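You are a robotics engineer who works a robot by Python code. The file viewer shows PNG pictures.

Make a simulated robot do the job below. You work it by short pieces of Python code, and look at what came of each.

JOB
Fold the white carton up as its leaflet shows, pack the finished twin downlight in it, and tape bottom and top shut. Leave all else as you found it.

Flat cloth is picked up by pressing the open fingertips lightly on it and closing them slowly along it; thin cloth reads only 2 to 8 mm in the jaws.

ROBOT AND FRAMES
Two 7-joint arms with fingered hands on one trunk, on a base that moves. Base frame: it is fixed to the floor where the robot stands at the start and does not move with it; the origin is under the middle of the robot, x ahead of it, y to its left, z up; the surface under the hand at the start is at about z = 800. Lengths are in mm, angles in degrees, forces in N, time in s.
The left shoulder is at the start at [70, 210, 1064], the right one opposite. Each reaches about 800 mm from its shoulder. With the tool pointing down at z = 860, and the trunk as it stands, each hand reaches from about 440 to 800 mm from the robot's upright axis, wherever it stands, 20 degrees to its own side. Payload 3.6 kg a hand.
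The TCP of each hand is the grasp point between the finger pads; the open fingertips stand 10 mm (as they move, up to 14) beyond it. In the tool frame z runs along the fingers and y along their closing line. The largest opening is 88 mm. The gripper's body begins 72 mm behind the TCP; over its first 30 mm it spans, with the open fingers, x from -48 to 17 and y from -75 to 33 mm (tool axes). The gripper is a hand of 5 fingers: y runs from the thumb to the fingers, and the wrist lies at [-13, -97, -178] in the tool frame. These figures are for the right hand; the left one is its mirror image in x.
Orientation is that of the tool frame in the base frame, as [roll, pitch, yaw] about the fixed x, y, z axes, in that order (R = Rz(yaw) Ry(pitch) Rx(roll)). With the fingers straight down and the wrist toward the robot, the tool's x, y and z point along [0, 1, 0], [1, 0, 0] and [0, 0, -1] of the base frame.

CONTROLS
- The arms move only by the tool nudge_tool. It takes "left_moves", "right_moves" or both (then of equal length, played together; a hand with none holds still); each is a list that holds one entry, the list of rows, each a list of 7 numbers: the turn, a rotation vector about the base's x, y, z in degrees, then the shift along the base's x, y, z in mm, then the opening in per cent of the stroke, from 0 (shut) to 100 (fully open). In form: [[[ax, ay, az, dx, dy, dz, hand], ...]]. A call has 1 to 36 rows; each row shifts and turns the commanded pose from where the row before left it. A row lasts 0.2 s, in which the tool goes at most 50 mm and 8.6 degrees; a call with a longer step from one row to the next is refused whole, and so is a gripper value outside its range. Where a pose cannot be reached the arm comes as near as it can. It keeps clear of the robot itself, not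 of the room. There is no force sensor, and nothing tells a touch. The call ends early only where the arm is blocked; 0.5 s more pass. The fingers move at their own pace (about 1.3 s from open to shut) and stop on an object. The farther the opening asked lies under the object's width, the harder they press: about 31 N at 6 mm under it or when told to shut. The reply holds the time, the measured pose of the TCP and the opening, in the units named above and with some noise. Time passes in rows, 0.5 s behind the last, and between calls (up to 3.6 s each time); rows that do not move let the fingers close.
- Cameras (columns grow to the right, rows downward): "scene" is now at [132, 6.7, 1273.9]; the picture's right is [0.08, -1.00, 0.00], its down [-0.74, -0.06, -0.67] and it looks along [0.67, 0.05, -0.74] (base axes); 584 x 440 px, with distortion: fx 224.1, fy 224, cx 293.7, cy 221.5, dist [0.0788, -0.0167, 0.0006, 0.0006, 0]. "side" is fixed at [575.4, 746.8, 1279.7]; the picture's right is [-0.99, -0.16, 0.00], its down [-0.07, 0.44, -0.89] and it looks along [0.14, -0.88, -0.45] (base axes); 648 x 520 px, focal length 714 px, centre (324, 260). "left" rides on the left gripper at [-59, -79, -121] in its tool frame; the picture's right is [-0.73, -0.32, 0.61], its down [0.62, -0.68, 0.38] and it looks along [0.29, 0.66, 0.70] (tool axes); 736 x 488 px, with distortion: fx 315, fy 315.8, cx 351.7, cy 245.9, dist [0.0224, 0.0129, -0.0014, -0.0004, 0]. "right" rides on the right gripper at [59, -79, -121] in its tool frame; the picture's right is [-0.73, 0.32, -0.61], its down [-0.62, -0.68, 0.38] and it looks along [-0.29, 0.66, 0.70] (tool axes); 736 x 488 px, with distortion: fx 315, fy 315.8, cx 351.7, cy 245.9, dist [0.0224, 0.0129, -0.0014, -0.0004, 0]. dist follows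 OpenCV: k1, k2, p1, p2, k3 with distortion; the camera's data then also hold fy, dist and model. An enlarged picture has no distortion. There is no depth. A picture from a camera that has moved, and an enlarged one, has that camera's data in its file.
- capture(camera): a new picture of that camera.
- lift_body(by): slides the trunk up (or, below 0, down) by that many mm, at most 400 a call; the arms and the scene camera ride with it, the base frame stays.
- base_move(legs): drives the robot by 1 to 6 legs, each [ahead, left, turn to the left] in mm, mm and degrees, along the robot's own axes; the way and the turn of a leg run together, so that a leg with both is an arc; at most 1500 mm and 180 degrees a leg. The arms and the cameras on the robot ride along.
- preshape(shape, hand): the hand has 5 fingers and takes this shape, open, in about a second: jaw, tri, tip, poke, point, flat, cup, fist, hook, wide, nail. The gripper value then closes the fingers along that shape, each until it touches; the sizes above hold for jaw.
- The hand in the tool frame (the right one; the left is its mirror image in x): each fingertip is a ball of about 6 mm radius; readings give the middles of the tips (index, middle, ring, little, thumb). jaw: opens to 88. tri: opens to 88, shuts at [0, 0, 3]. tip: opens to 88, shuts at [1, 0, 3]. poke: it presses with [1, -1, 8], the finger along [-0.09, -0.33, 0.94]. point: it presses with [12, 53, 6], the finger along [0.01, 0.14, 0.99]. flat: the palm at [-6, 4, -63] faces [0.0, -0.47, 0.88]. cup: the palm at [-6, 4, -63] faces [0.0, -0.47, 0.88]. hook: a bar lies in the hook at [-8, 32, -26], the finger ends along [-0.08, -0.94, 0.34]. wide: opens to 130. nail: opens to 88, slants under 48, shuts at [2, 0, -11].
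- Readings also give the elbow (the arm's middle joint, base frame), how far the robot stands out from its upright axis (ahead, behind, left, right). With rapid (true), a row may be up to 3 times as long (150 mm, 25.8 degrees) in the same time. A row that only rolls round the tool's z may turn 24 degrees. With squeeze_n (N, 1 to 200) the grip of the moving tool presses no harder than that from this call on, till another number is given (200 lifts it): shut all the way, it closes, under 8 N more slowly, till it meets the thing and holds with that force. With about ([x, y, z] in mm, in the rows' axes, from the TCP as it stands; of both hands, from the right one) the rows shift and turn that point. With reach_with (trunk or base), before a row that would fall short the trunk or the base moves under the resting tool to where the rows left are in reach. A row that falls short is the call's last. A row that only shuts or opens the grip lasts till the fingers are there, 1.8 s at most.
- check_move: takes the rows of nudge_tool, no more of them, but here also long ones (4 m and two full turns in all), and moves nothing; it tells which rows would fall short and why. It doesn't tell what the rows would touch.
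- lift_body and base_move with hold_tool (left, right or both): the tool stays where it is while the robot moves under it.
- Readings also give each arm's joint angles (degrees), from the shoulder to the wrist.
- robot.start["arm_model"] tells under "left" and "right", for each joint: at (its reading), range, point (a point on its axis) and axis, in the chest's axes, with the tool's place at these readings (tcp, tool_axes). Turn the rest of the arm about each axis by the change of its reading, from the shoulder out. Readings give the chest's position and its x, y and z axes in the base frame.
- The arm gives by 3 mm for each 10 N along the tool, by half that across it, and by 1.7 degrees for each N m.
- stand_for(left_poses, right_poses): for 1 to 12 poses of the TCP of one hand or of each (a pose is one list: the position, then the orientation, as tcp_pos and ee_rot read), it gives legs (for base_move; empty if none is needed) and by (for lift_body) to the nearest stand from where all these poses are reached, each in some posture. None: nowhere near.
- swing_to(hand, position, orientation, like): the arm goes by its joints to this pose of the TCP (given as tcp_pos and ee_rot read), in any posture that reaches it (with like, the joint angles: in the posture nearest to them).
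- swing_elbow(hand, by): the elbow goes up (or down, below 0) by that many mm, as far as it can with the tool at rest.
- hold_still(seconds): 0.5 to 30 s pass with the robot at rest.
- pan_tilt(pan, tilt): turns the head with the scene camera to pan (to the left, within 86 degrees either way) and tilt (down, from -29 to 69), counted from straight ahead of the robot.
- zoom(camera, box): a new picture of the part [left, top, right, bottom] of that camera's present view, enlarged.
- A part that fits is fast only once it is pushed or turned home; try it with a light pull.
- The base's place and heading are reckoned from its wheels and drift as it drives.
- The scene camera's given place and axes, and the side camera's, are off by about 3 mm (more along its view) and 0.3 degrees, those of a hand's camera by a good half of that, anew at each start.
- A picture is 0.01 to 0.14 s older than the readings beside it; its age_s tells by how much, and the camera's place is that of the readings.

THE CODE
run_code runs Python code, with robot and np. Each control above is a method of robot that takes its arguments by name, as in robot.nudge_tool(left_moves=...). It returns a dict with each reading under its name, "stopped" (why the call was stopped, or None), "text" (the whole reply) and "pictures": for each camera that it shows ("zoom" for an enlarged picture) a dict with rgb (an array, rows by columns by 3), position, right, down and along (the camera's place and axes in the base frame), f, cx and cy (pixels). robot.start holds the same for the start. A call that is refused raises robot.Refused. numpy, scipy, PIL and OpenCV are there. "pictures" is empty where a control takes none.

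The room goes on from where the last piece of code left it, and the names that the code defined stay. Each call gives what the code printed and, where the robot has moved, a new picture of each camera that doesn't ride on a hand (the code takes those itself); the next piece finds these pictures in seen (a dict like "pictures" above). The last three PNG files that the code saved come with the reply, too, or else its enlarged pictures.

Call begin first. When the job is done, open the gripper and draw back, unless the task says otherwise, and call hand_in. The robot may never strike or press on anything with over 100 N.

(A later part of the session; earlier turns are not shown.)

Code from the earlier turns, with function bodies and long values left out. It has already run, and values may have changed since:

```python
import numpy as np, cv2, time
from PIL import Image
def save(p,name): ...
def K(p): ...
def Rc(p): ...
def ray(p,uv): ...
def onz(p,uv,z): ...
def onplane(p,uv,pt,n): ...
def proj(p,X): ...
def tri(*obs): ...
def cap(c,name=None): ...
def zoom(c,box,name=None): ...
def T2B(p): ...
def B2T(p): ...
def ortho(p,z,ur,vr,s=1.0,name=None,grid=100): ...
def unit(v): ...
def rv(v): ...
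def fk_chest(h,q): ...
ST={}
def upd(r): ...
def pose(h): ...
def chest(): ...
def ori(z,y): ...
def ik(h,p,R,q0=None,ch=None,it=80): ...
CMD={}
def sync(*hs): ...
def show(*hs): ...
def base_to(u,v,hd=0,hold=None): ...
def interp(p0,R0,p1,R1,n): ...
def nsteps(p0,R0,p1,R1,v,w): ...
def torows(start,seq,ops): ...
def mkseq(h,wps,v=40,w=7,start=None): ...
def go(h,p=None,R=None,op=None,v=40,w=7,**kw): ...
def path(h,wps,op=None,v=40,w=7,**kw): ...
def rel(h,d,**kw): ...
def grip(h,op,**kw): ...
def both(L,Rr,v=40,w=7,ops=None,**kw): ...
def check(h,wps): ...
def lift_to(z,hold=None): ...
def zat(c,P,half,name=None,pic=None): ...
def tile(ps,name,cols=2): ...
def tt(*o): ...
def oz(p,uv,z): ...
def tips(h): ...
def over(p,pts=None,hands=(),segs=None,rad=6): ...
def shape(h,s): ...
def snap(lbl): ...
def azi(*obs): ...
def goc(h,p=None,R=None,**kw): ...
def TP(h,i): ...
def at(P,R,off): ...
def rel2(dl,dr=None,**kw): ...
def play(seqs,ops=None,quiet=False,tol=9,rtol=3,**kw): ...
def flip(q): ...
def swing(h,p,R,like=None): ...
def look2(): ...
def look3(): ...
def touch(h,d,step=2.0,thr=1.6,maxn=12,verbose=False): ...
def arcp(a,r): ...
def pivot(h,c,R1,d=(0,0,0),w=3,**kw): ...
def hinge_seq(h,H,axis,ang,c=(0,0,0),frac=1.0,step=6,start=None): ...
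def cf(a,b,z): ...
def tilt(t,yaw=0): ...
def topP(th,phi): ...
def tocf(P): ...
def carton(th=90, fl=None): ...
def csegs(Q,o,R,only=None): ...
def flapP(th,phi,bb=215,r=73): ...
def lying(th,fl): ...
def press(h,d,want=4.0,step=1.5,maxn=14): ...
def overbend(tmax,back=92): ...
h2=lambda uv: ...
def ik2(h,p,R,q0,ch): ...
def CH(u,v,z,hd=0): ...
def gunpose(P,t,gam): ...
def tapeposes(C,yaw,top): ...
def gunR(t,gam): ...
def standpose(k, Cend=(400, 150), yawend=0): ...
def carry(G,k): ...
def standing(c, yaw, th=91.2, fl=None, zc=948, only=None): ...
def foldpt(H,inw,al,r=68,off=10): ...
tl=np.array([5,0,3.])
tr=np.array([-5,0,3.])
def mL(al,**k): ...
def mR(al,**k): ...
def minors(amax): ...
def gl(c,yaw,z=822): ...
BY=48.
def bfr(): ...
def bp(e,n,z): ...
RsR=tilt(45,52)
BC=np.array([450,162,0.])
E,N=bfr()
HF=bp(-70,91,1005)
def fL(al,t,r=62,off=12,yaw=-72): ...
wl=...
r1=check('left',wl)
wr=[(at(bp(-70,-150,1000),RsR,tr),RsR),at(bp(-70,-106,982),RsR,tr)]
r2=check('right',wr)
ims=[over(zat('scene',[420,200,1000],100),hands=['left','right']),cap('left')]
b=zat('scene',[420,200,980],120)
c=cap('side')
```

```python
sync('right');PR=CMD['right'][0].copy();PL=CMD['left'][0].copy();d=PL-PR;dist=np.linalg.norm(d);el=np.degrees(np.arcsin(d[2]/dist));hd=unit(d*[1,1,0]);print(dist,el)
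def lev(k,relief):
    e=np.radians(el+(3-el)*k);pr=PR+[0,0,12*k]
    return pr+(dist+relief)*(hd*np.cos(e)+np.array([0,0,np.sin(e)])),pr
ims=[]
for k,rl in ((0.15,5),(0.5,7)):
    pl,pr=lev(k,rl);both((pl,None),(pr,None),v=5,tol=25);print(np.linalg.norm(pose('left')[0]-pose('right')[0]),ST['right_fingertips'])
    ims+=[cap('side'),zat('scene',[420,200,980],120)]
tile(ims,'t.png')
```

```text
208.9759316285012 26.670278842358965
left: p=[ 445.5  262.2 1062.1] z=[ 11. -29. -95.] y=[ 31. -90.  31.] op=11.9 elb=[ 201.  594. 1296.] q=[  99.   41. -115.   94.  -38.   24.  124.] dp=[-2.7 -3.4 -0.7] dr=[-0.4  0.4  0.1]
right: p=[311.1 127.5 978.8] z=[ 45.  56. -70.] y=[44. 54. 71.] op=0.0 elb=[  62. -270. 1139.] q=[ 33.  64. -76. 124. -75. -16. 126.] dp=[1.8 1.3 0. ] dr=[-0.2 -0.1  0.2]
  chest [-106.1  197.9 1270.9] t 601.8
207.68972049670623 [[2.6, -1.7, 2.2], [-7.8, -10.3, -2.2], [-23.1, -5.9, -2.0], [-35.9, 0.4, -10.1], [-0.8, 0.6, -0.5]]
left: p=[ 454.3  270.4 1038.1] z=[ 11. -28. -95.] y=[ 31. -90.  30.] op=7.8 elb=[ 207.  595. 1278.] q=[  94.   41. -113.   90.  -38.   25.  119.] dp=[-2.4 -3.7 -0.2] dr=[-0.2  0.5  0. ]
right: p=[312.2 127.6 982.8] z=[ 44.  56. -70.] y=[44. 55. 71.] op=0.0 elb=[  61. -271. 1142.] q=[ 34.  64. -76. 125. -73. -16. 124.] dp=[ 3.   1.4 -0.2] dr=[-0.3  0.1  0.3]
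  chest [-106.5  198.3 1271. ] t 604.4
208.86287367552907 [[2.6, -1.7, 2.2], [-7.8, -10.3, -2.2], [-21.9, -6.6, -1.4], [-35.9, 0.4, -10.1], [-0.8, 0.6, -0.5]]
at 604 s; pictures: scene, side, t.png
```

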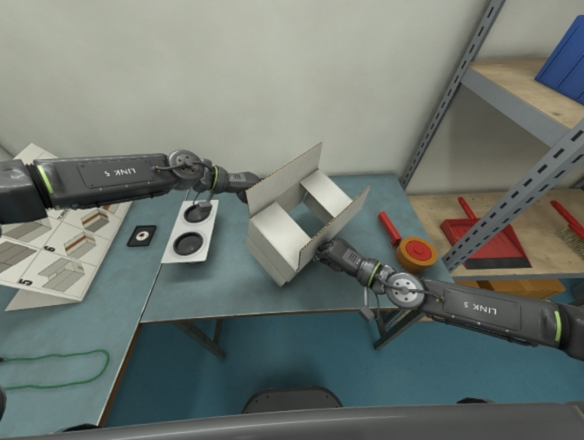

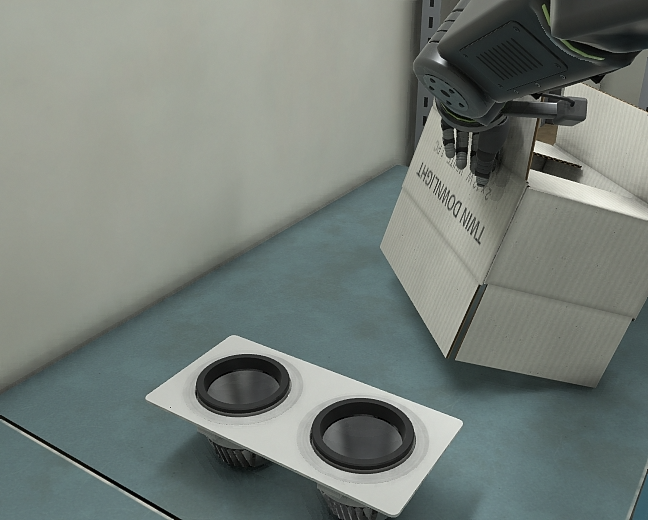

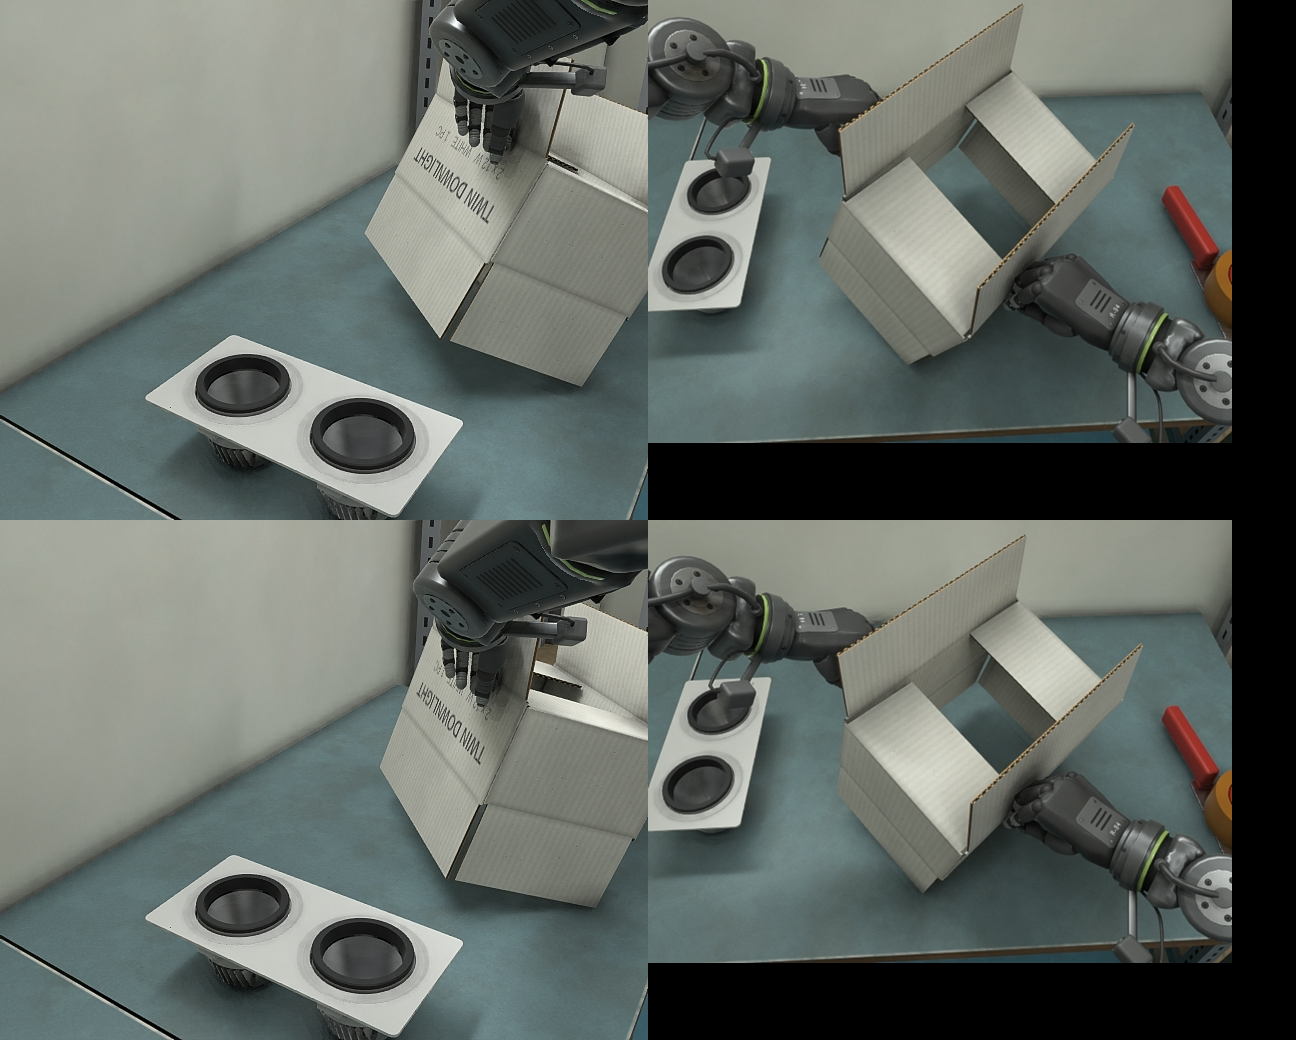

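```python
ims=[]
for k,rl in ((0.7,16),(0.97,20)):
    pl,pr=lev(k,rl);both((pl,None),(pr,None),v=5,tol=25);print(np.linalg.norm(pose('left')[0]-pose('right')[0]),ST['right_fingertips'])
    ims+=[cap('side'),zat('scene',[420,200,950],120)]
tile(ims,'t.png')
```

```text
left: p=[ 462.5  276.9 1020.8] z=[ 11. -28. -95.] y=[ 31. -90.  30.] op=7.8 elb=[ 205.  591. 1265.] q=[  91.   40. -111.   86.  -37.   27.  116.] dp=[-3.1 -6.1 -4.1] dr=[ 0.1  0.6 -0.4]
right: p=[312.5 128.8 986.9] z=[ 44.  56. -70.] y=[44. 55. 71.] op=0.0 elb=[  64. -271. 1141.] q=[ 34.  64. -77. 125. -71. -16. 122.] dp=[3.2 2.6 1.5] dr=[-0.4  0.   0.4]
  chest [-106.1  198.  1270.9] t 605.9
213.56949688567423 [[5.0, 0.0, 2.9], [-8.1, -8.0, -2.5], [-22.0, -3.8, -1.1], [-35.5, 2.7, -10.1], [-1.1, 2.3, -0.2]]
left: p=[465.3 282.6 999.1] z=[ 11. -28. -95.] y=[ 30. -90.  30.] op=7.9 elb=[ 208.  589. 1251.] q=[  87.   40. -110.   83.  -36.   28.  112.] dp=[-5.4 -5.4 -4.4] dr=[ 0.1  0.6 -0.6]
right: p=[312.8 129.2 990. ] z=[ 44.  56. -70.] y=[44. 55. 71.] op=0.0 elb=[  68. -272. 1142.] q=[ 35.  64. -77. 126. -69. -16. 121.] dp=[3.6 2.9 1.4] dr=[-0.4  0.   0.4]
  chest [-106.2  198.  1270.9] t 609.8
216.41899177290333 [[5.6, 0.2, 2.0], [-8.4, -7.1, -2.5], [-22.6, 1.2, -0.1], [-36.0, 3.7, -10.6], [-0.6, 4.1, -0.5]]
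at 610 s; pictures: scene, side, t.png
```

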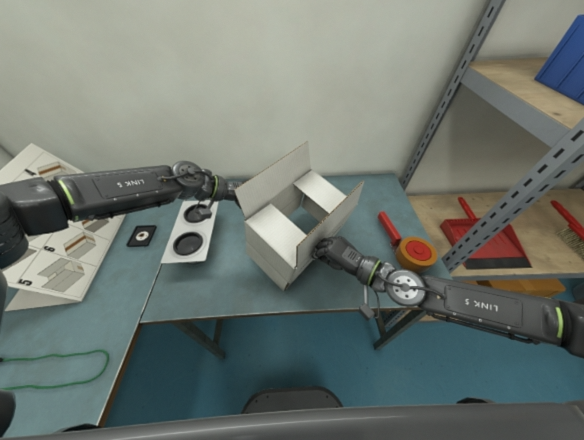

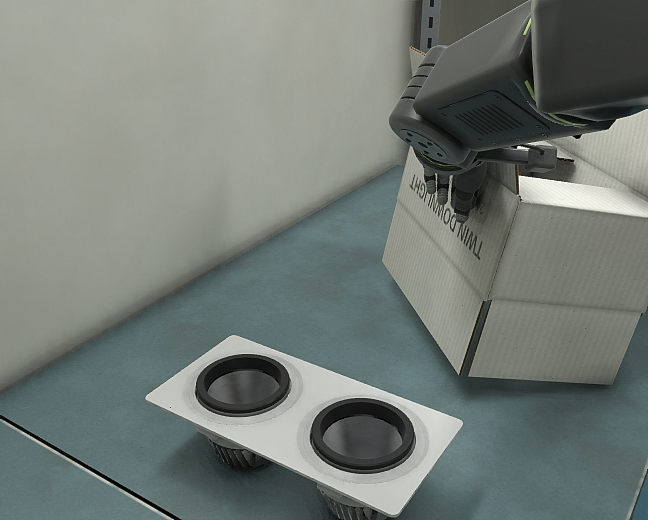

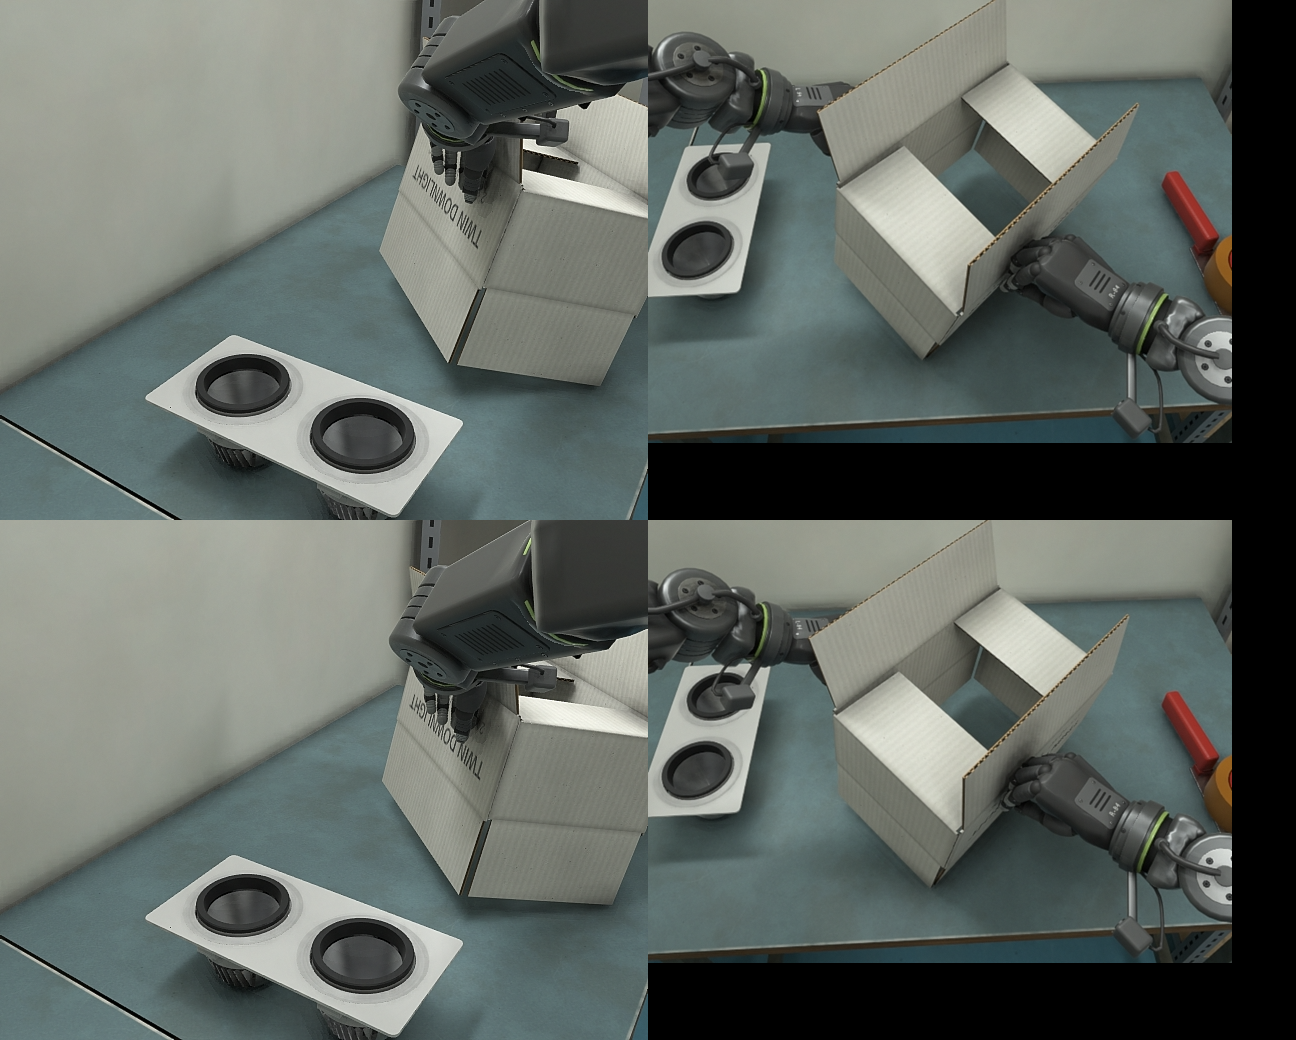

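```python
rel2(hd*1+[0,0,-32],[0,0,-12],v=4,tol=25)
ims=[cap('side'),zat('scene',[420,200,950],120)]
rel2(hd*7,-hd*7,v=2,tol=25,quiet=True);rel2(hd*25,-hd*25,v=6,tol=25);sync()
S=standing(BC,BY,fl={'L1+':-30,'S0+':90,'S1+':90})
ims+=[over(cap('side'),segs=S),over(zat('scene',[420,200,950],120),segs=S)]
tile(ims,'t.png')
```

```text
left: p=[466.8 284.1 966.5] z=[ 11. -28. -95.] y=[ 31. -90.  30.] op=6.5 elb=[ 207.  584. 1224.] q=[  82.   38. -108.   80.  -35.   28.  107.] dp=[-4.5 -4.6 -5. ] dr=[ 0.   0.5 -0.5]
right: p=[315.6 128.5 979.2] z=[ 44.  56. -70.] y=[44. 55. 71.] op=0.0 elb=[  64. -269. 1136.] q=[ 32.  63. -76. 124. -75. -16. 125.] dp=[6.4 2.2 2.6] dr=[-0.4  0.   0.4]
  chest [-106.3  198.2 1270.9] t 612.2
left: p=[489.9 305.  966.1] z=[ 11. -28. -95.] y=[ 30. -90.  30.] op=7.4 elb=[ 215.  576. 1218.] q=[  80.   37. -104.   71.  -33.   34.  103.] dp=[-4.  -6.3 -5.4] dr=[ 0.2  0.5 -0.6]
right: p=[291.9 107.5 977.9] z=[ 44.  56. -70.] y=[44. 55. 71.] op=0.0 elb=[  43. -284. 1151.] q=[ 28.  68. -74. 127. -87. -17. 136.] dp=[5.3 3.9 1.3] dr=[-0.4  0.   0.4]
  chest [-106.3  197.8 1270.9] t 615.1
at 615 s; pictures: scene, side, t.png
```

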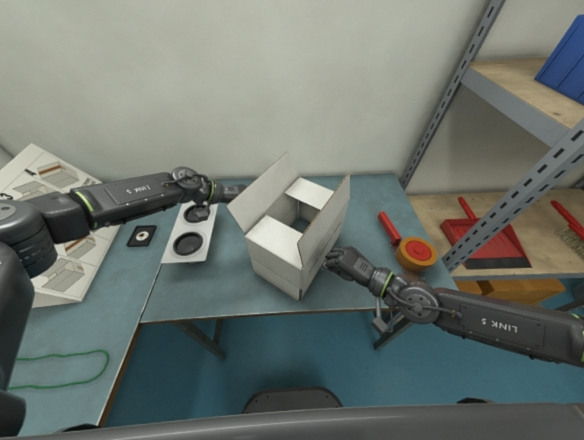

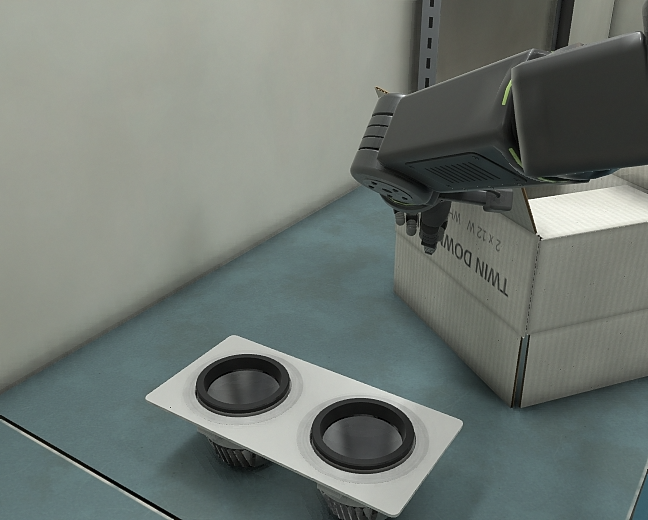

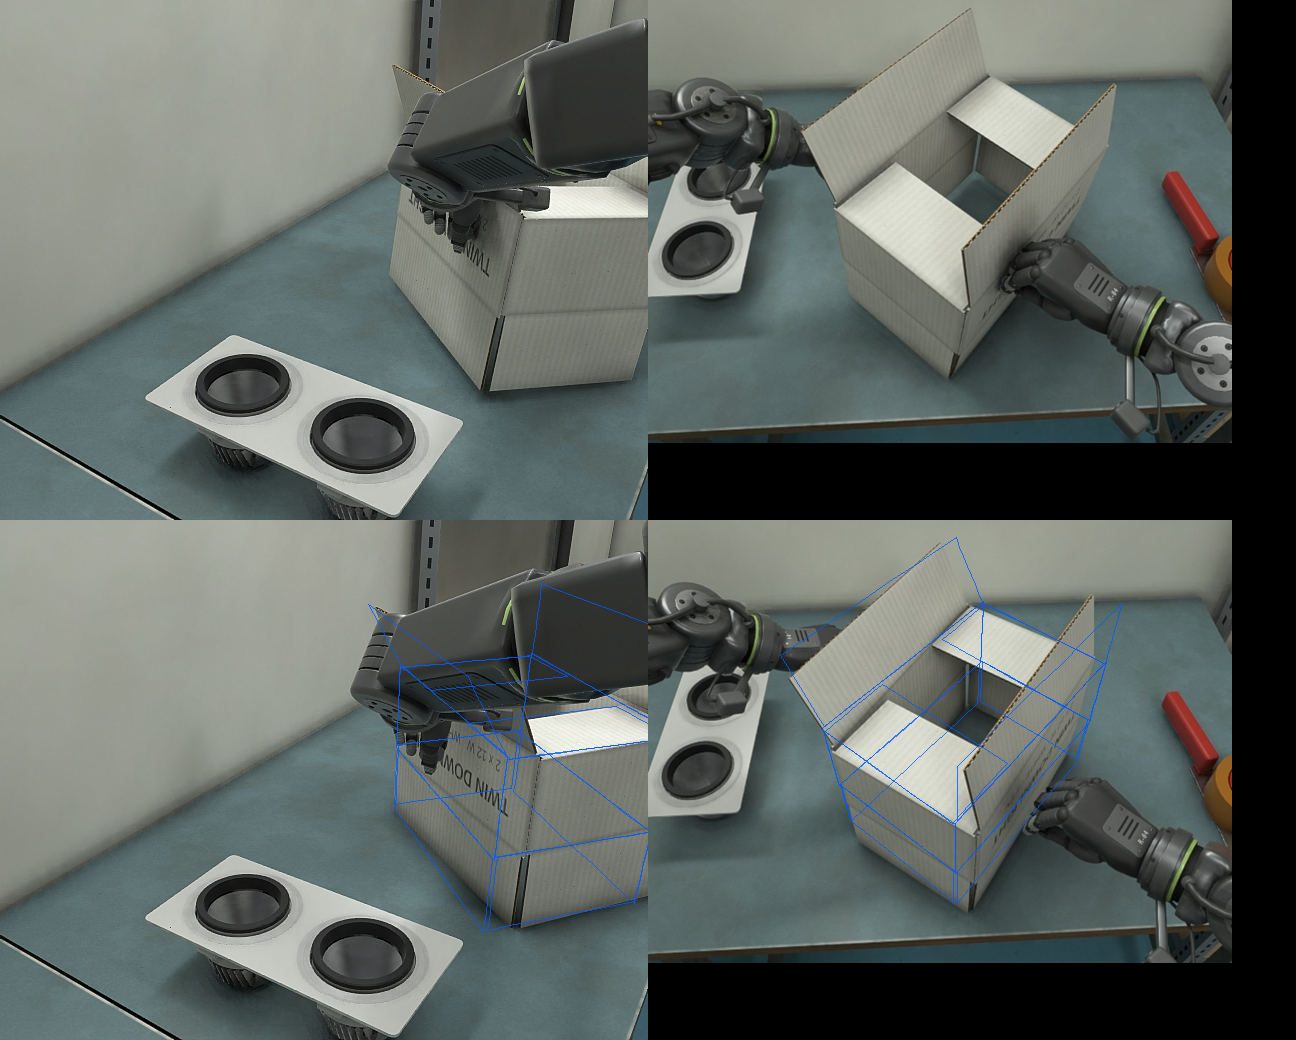

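```python
rel2(hd*70+[0,0,0],-hd*30+[0,0,60],v=20,quiet=True,ops={'left':40,'right':40},squeeze_n=200);rel2([-40,40,110],[0,0,30],quiet=True,ops={'left':8,'right':8})
b=zat('scene',[440,160,1000],85)
ortho(b,1005,(230,660),(-60,400),2,'o.png',20)
Image.fromarray(b['rgb']).resize((1168,886),Image.BICUBIC).save('b.png')
```

```text
at 618 s; pictures: scene, side, o.png, b.png
```

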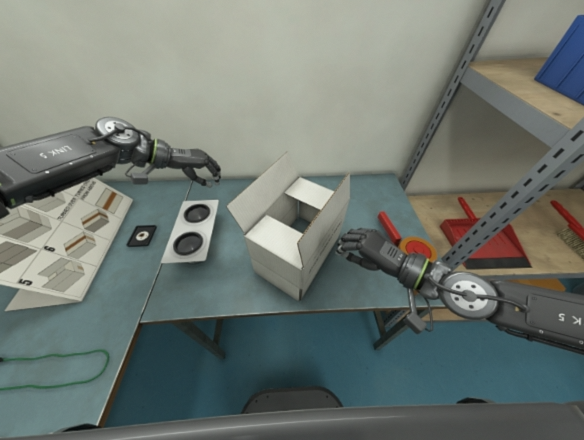

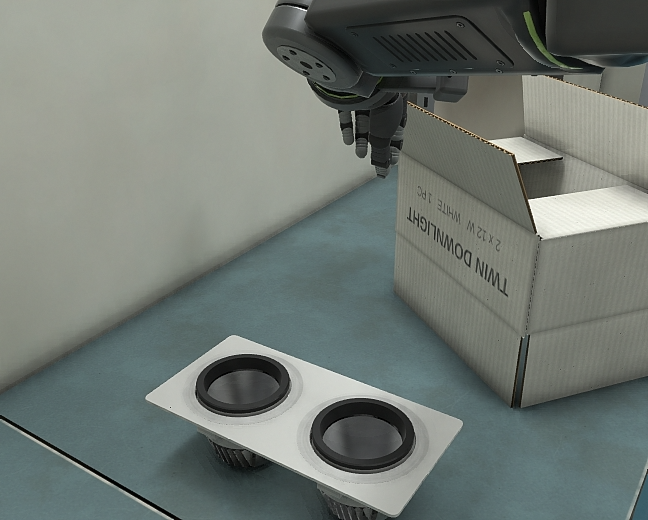

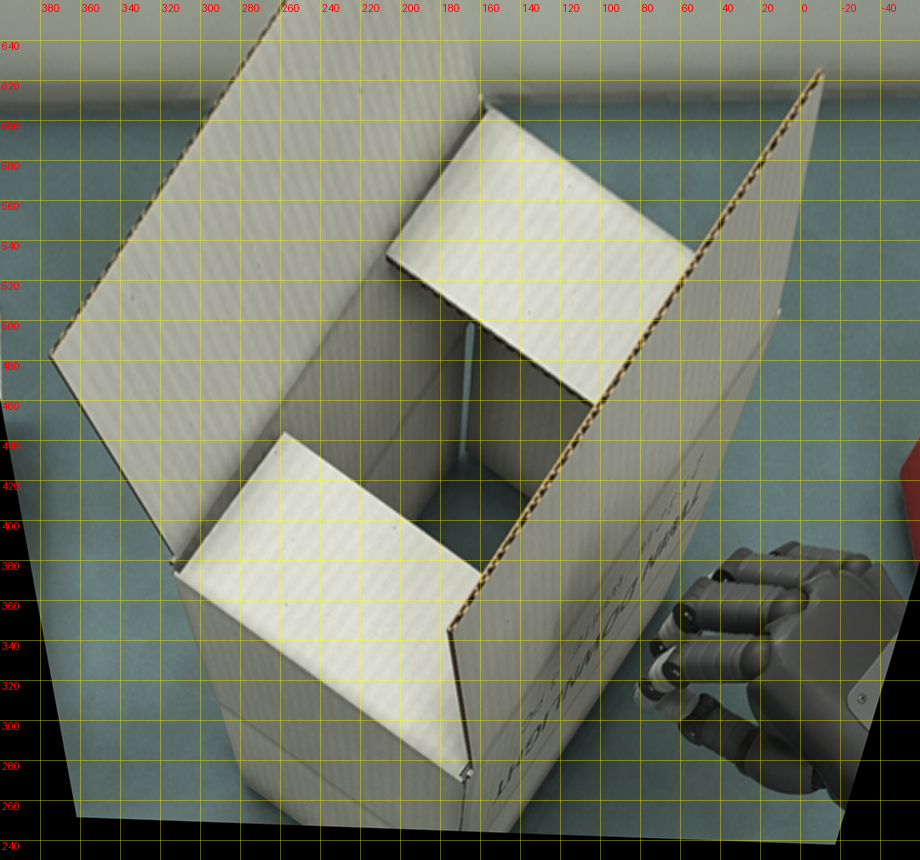

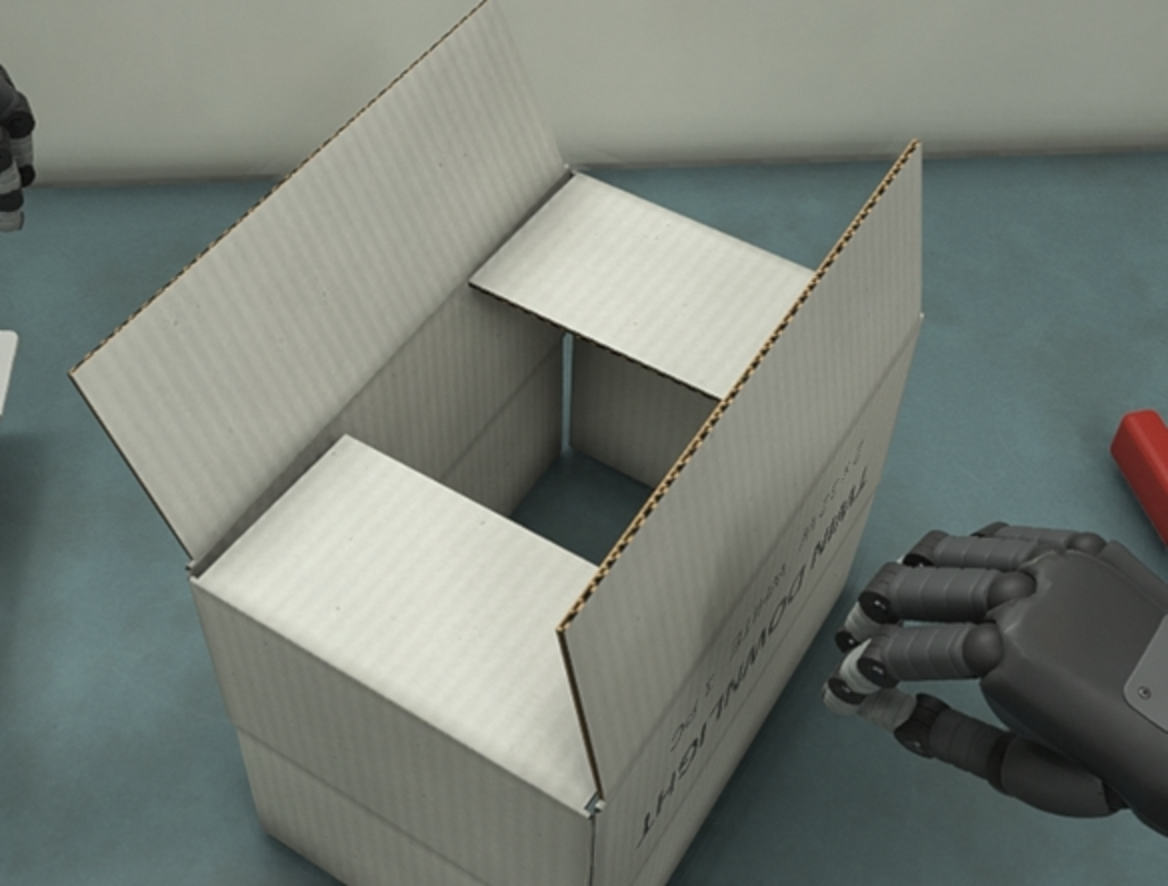

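```python
sync();show()
BC=np.array([440.,162,0]);BY=55.7
ps=cap('scene');pd=cap('side');pl=cap('left');pr=cap('right')
tile([ps,pd,pl,pr],'a.png',2)
```

```text
left: p=[ 498.2  395.  1076.3] z=[ 11. -28. -96.] y=[ 30. -91.  30.] op=6.5 elb=[ 182.  623. 1270.] q=[  91.   48. -102.   72.  -34.   50.  107.] dp=[0. 0. 0.] dr=[0. 0. 0.]
right: p=[ 269.9   83.9 1069.2] z=[ 44.  56. -70.] y=[44. 55. 71.] op=7.7 elb=[  13. -311. 1221.] q=[ 32.  83. -69. 142. -68. -15. 128.] dp=[0. 0. 0.] dr=[0. 0. 0.]
  chest [-106.5  198.  1270.9] t 617.9
at 618 s; pictures: a.png
```

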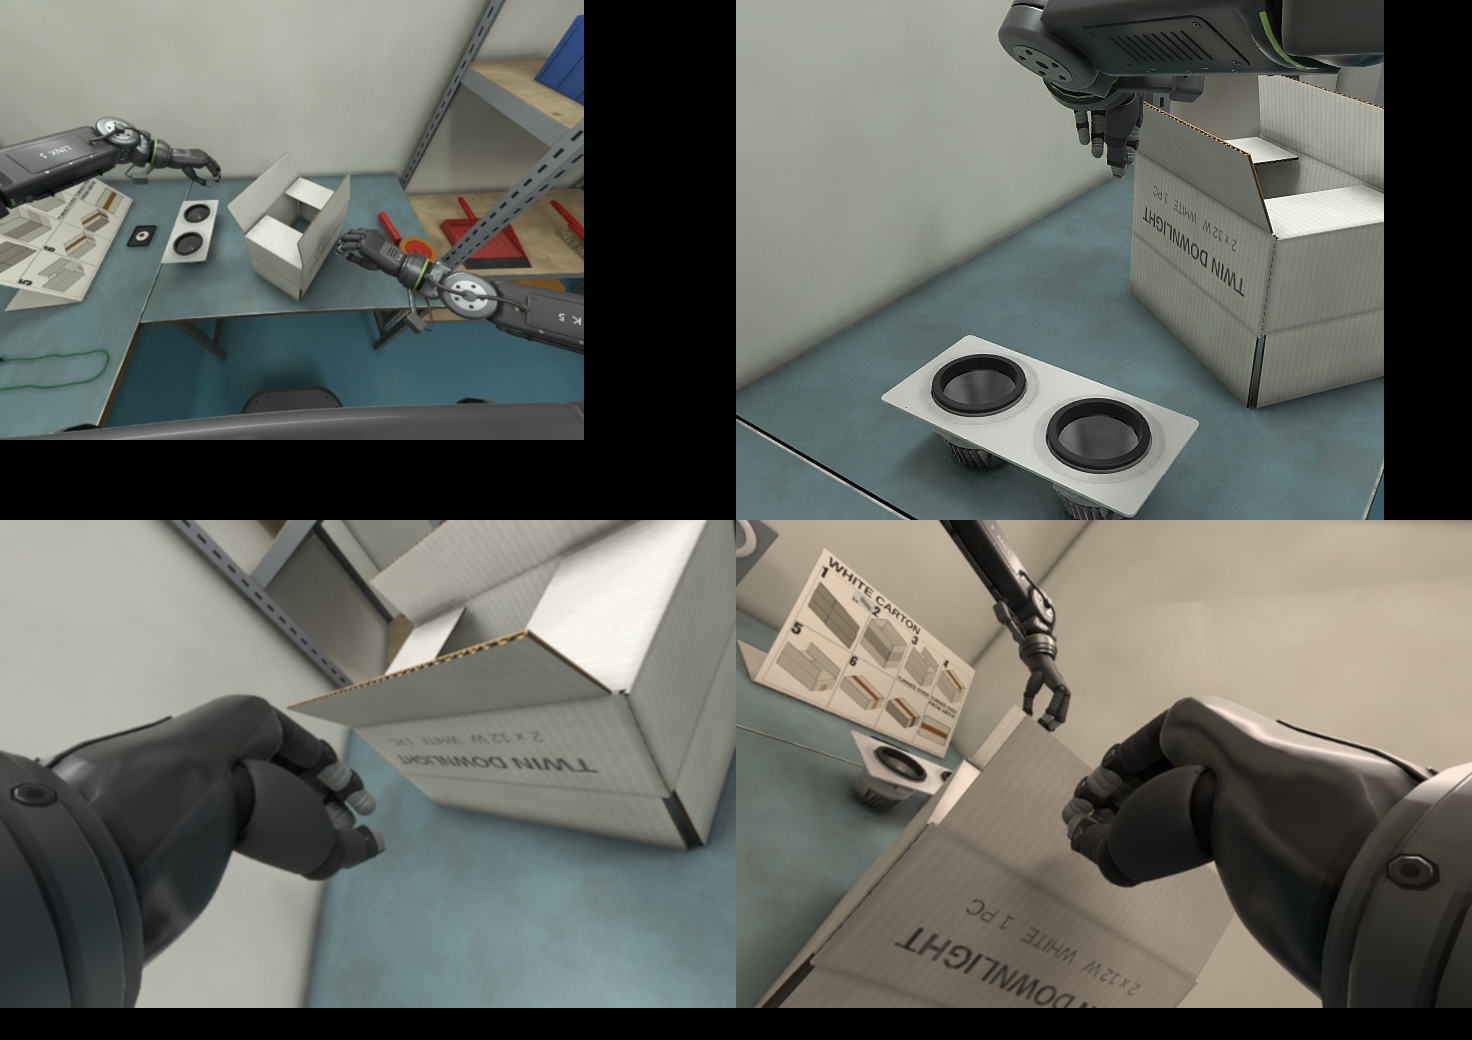

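```python
sg=standing(BC,BY,fl={'L0+':10,'L1+':-25,'S0+':90,'S1+':90})
z1=zat('scene',bp(0,0,1000),90,pic=ps)
tile([over(z1,segs=sg,hands=('left','right')),over(pd,segs=sg,hands=('left',)),over(pl,segs=sg,hands=('left',)),over(pr,segs=sg,hands=('right',))],'a.png',2)
z=zoom('right',[10,20,330,232],'b.png')
```

```text
at 618 s; pictures: a.png, b.png
```

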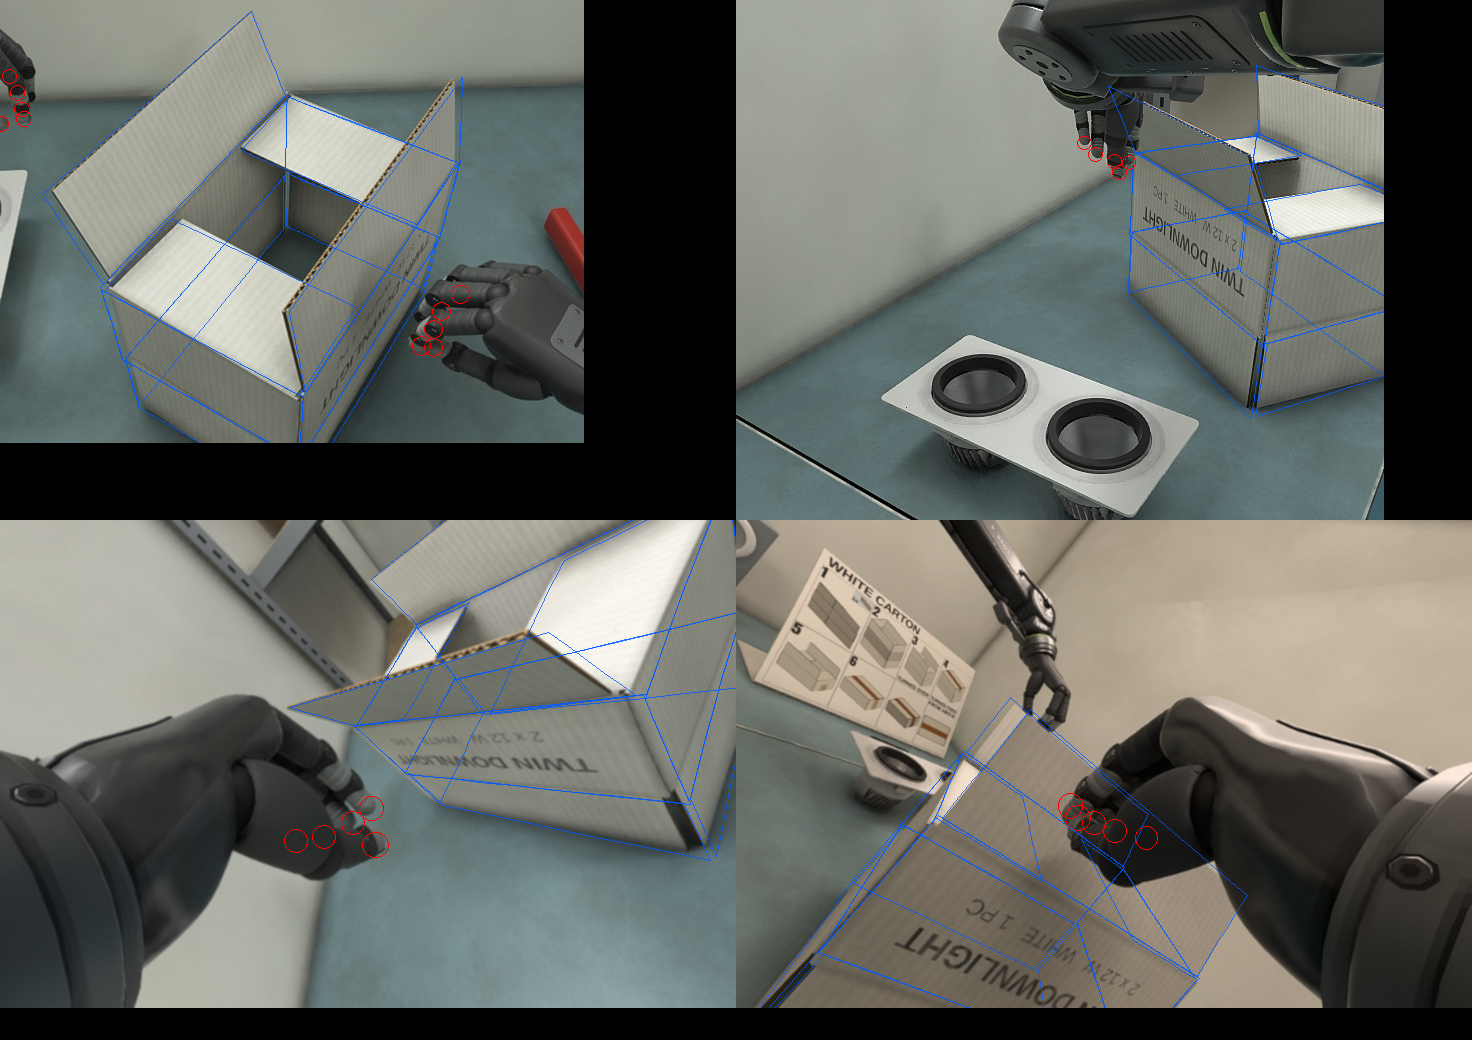

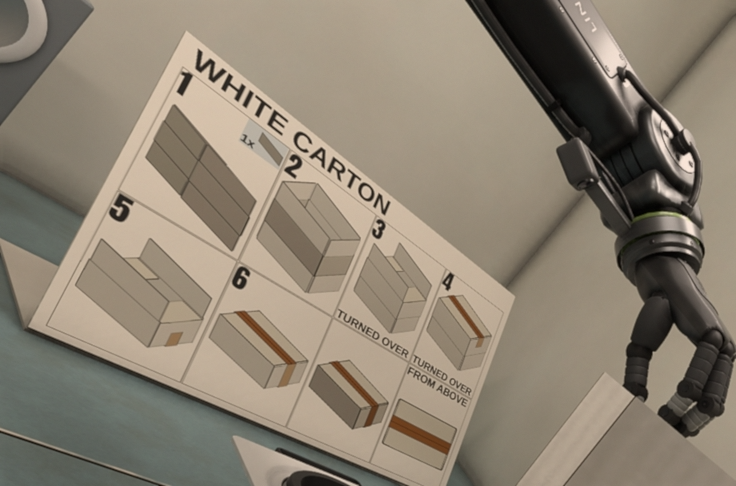

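```python
BC=np.array([442.,162,0]);BY=55.7
def tooltips(h):
    p,R=pose(h);return (tips(h)-p)@R
TT={h:tooltips(h) for h in ('left','right')};print(TT)
def flapcontact(h,R,side,e,al,r,gap=0,hz=1005,hn=92.7):
    E,N=bfr();inw=-side*N;H=bp(e,side*hn,hz);a=np.radians(al);Z=np.array([0,0,1.])
    d=inw*np.sin(a)+Z*np.cos(a);o=-inw*np.cos(a)+Z*np.sin(a)
    W=TT[h]@R.T;i=np.argmin(W@o);c=W[[0,1,4]].mean(0)
    p=H+d*r+o*(7.5+gap)
    return p-o*(W[i]@o)-d*(c@d)-E*(c@E)
RLf=tilt(38,-78);RRf=tilt(40,52)
aL=[-25,-17,-9,-1,7,15,23,31,39,47,55,62,69,76,82,87]
aR=[10,18,26,34,42,48,52,55,58,61,65,69,74,79,83,87]
rL=[72,68,66,65,65,65,65,65,64,63,62,61,60,60,60,60]
rR=[66,66,66,66,66,65,65,64,64,63,62,61,60,60,60,60]
SL=[];SR=[]
for k in range(len(aL)):
    f=k/(len(aL)-1);Rl=tilt(38-10*f,-78);Rr_=tilt(40-12*f,52)
    SL.append((flapcontact('left',Rl,1,-20,aL[k],rL[k]),Rl));SR.append((flapcontact('right',Rr_,-1,-20,aR[k],rR[k]),Rr_))
print(np.array([np.r_[a[0],b[0]] for a,b in zip(SL,SR)]))
E,N=bfr()
check('left',[(SL[0][0]+N*25,SL[0][1])]+SL[::3]);check('right',[(SR[0][0]-N*25,SR[0][1])]+SR[::3])
```

```text
{'left': array([[ -5.1,   9. ,   4. ],
       [  8.2,   9.4,   4.7],
       [ 25. ,  10.4,   0.2],
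       [ 35.2,  11.7, -10.3],
       [  0.1, -10.1,   2. ]]), 'right': array([[  5.1,   5.8,   1.6],
       [-10.2,   6.1,   1. ],
       [-23.2,   9.8,   0. ],
       [-37.1,  11.9,  -9.4],
       [  0.6,   0.2,  -2.1]])}
[[ 501.2  291.2 1064.5  370.9   96.3 1069.3]
 [ 495.7  283.1 1066.4  376.2  104.  1068.5]
 [ 490.5  275.5 1068.9  381.3  111.6 1066.3]
 [ 485.2  267.8 1071.   386.3  118.8 1062.8]
 [ 479.8  259.8 1072.7  390.9  125.6 1058.2]
 [ 474.2  251.6 1072.9  393.7  129.7 1053.2]
 [ 468.6  243.4 1071.6  395.6  132.5 1050.1]
 [ 463.2  235.3 1068.9  396.5  133.9 1047.1]
 [ 458.4  228.2 1063.8  397.8  135.7 1044.5]
 [ 454.1  221.9 1057.6  398.5  136.8 1041.4]
 [ 450.4  216.5 1050.3  399.4  138.2 1037.3]
 [ 447.8  212.7 1043.2  400.2  139.3 1033.1]
 [ 446.2  210.3 1037.1  401.   140.5 1027.9]
 [ 444.4  207.7 1031.4  402.1  142.1 1022.8]
 [ 443.2  205.9 1026.2  402.8  143.1 1018.7]
 [ 442.4  204.7 1021.7  403.3  143.9 1014.5]]
left every row is in reach
left fingertips at the last pose, as now bent (base frame): [[482.0, -3.0, 1022.0], [495.0, -7.0, 1023.0], [510.0, -8.0, 1026.0], [521.0, -8.0, 1036.0], [490.0, 13.0, 1015.0]]
right every row is in reach
right fingertips at the last pose, as now bent (base frame): [[430.0, -26.0, 1015.0], [436.0, -39.0, 1015.0], [446.0, -50.0, 1018.0], [449.0, -62.0, 1028.0], [426.0, -34.0, 1015.0]]
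at 618 s; pictures: scene, side
```

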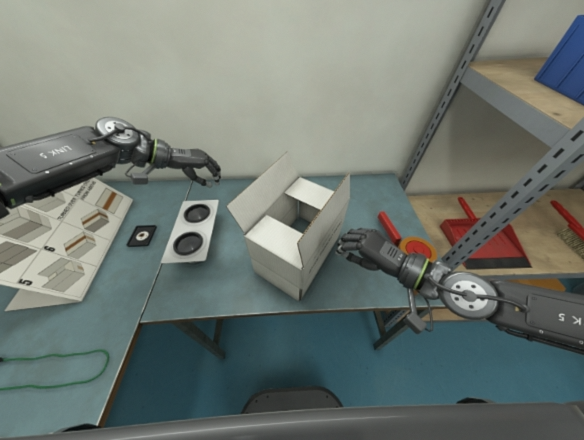

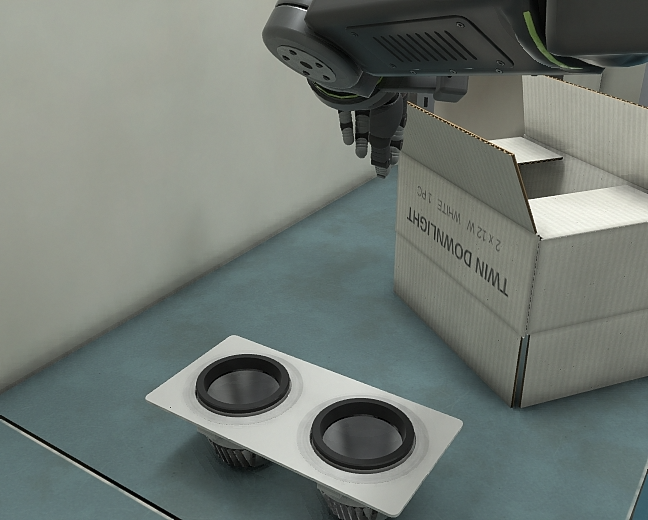

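```python
rel('right',-N*15,quiet=True)
grip('right',40,quiet=True);grip('right',9,quiet=True)
TT={h:tooltips(h) for h in ('left','right')};print(TT['right'])
SL=[];SR=[]
for k in range(len(aL)):
    f=k/(len(aL)-1);Rl=tilt(38-10*f,-78);Rr_=tilt(40-12*f,52)
    SL.append((flapcontact('left',Rl,1,-20,aL[k],rL[k]),Rl));SR.append((flapcontact('right',Rr_,-1,-20,aR[k],rR[k]),Rr_))
both((SL[0][0]+N*45,SL[0][1]),(SR[0][0]-N*45,SR[0][1]),v=25,w=5,quiet=True)
both((SL[0][0]+N*16,SL[0][1]),(SR[0][0]-N*16,SR[0][1]),v=12)
def look(segs=None,c=None,half=110,name='a.png',hands=True):
    c=bp(0,0,1000) if c is None else c
    P=[zat('scene',c,half),cap('side'),cap('left'),cap('right')]
    tile([over(p,segs=segs) for p in P],name,2);return P
P=look()
```

```text
[[  5.1   8.6   2.9]
 [ -8.7   9.8   3.4]
 [-23.6  10.1   0.2]
 [-35.4  11.6 -10.1]
 [ -0.6  -9.2   2.6]]
left: p=[ 510.3  304.3 1063.6] z=[ 13. -60. -79.] y=[ 17. -77.  62.] op=6.5 elb=[ 207.  577. 1206.] q=[ 75.  38. -87.  62. -18.  52.  87.] dp=[ 0.1 -0.1 -0.9] dr=[-0.  -0.   0.3]
right: p=[ 361.2   83.1 1070.9] z=[ 39.  51. -77.] y=[47. 61. 64.] op=7.4 elb=[  83. -294. 1239.] q=[  76.   73. -101.  127.  -50.   -7.  123.] dp=[ 0.7  2.1 -1.4] dr=[ 0.  -0.   0.2]
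  chest [-105.9  197.9 1270.9] t 623.9
at 624 s; pictures: scene, side, a.png
```

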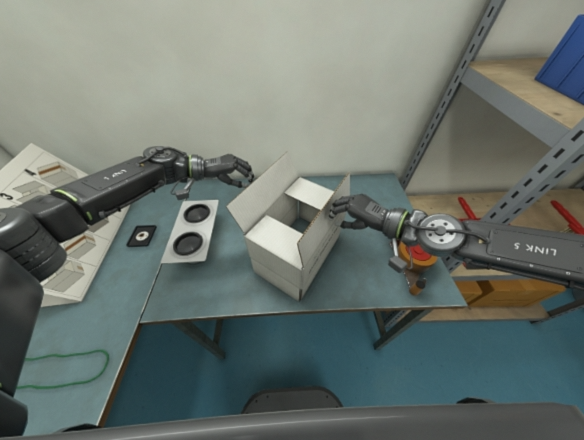

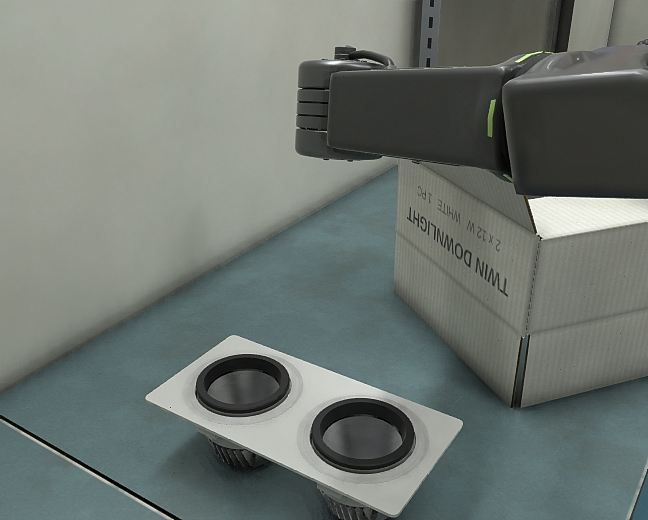

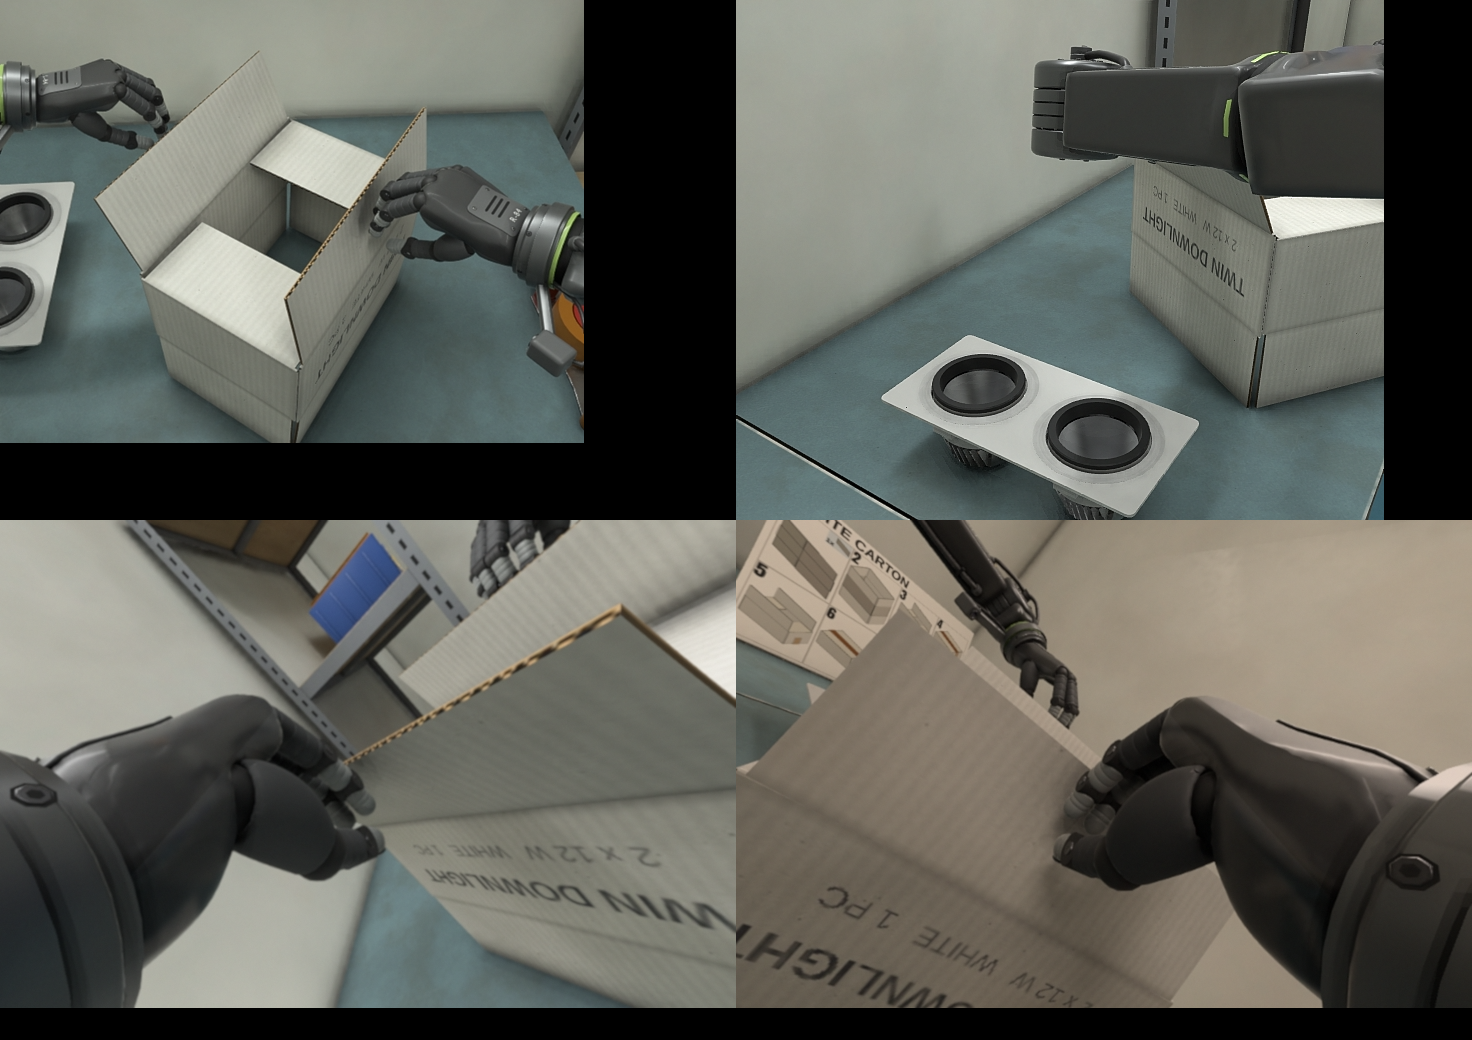

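```python
for k in range(len(SL)):
    if SL[k][0][2]>1064.5: 
        # keep the left level; move it along N so that the tip stays on the flap plane
        a=np.radians(aL[k]);dz=1064.5-SL[k][0][2];SL[k]=(SL[k][0]+[0,0,dz]-N*np.tan(a)*dz,SL[k][1])
both(SL[0],SR[0],v=6,quiet=True)
play({'left':SL[1:6],'right':SR[1:6]})
P=look(standing(BC,BY,only=['L0','L1','S0','S1']))
```

```text
left: p=[ 476.4  254.7 1064.6] z=[ 12. -56. -82.] y=[ 17. -80.  57.] op=6.1 elb=[ 205.  589. 1214.] q=[ 78.  40. -91.  78. -22.  39.  94.] dp=[0.9 1.2 0.1] dr=[-0.3 -0.2  0.2]
right: p=[ 393.5  128.4 1055.6] z=[ 36.  46. -81.] y=[50. 64. 59.] op=6.7 elb=[ 153. -253. 1261.] q=[  90.   58. -116.  120.  -33.  -14.  114.] dp=[-0.2 -1.2  0.3] dr=[ 0.1  0.  -0.1]
  chest [-106.7  198.1 1270.9] t 627.1
at 627 s; pictures: scene, side, a.png
```

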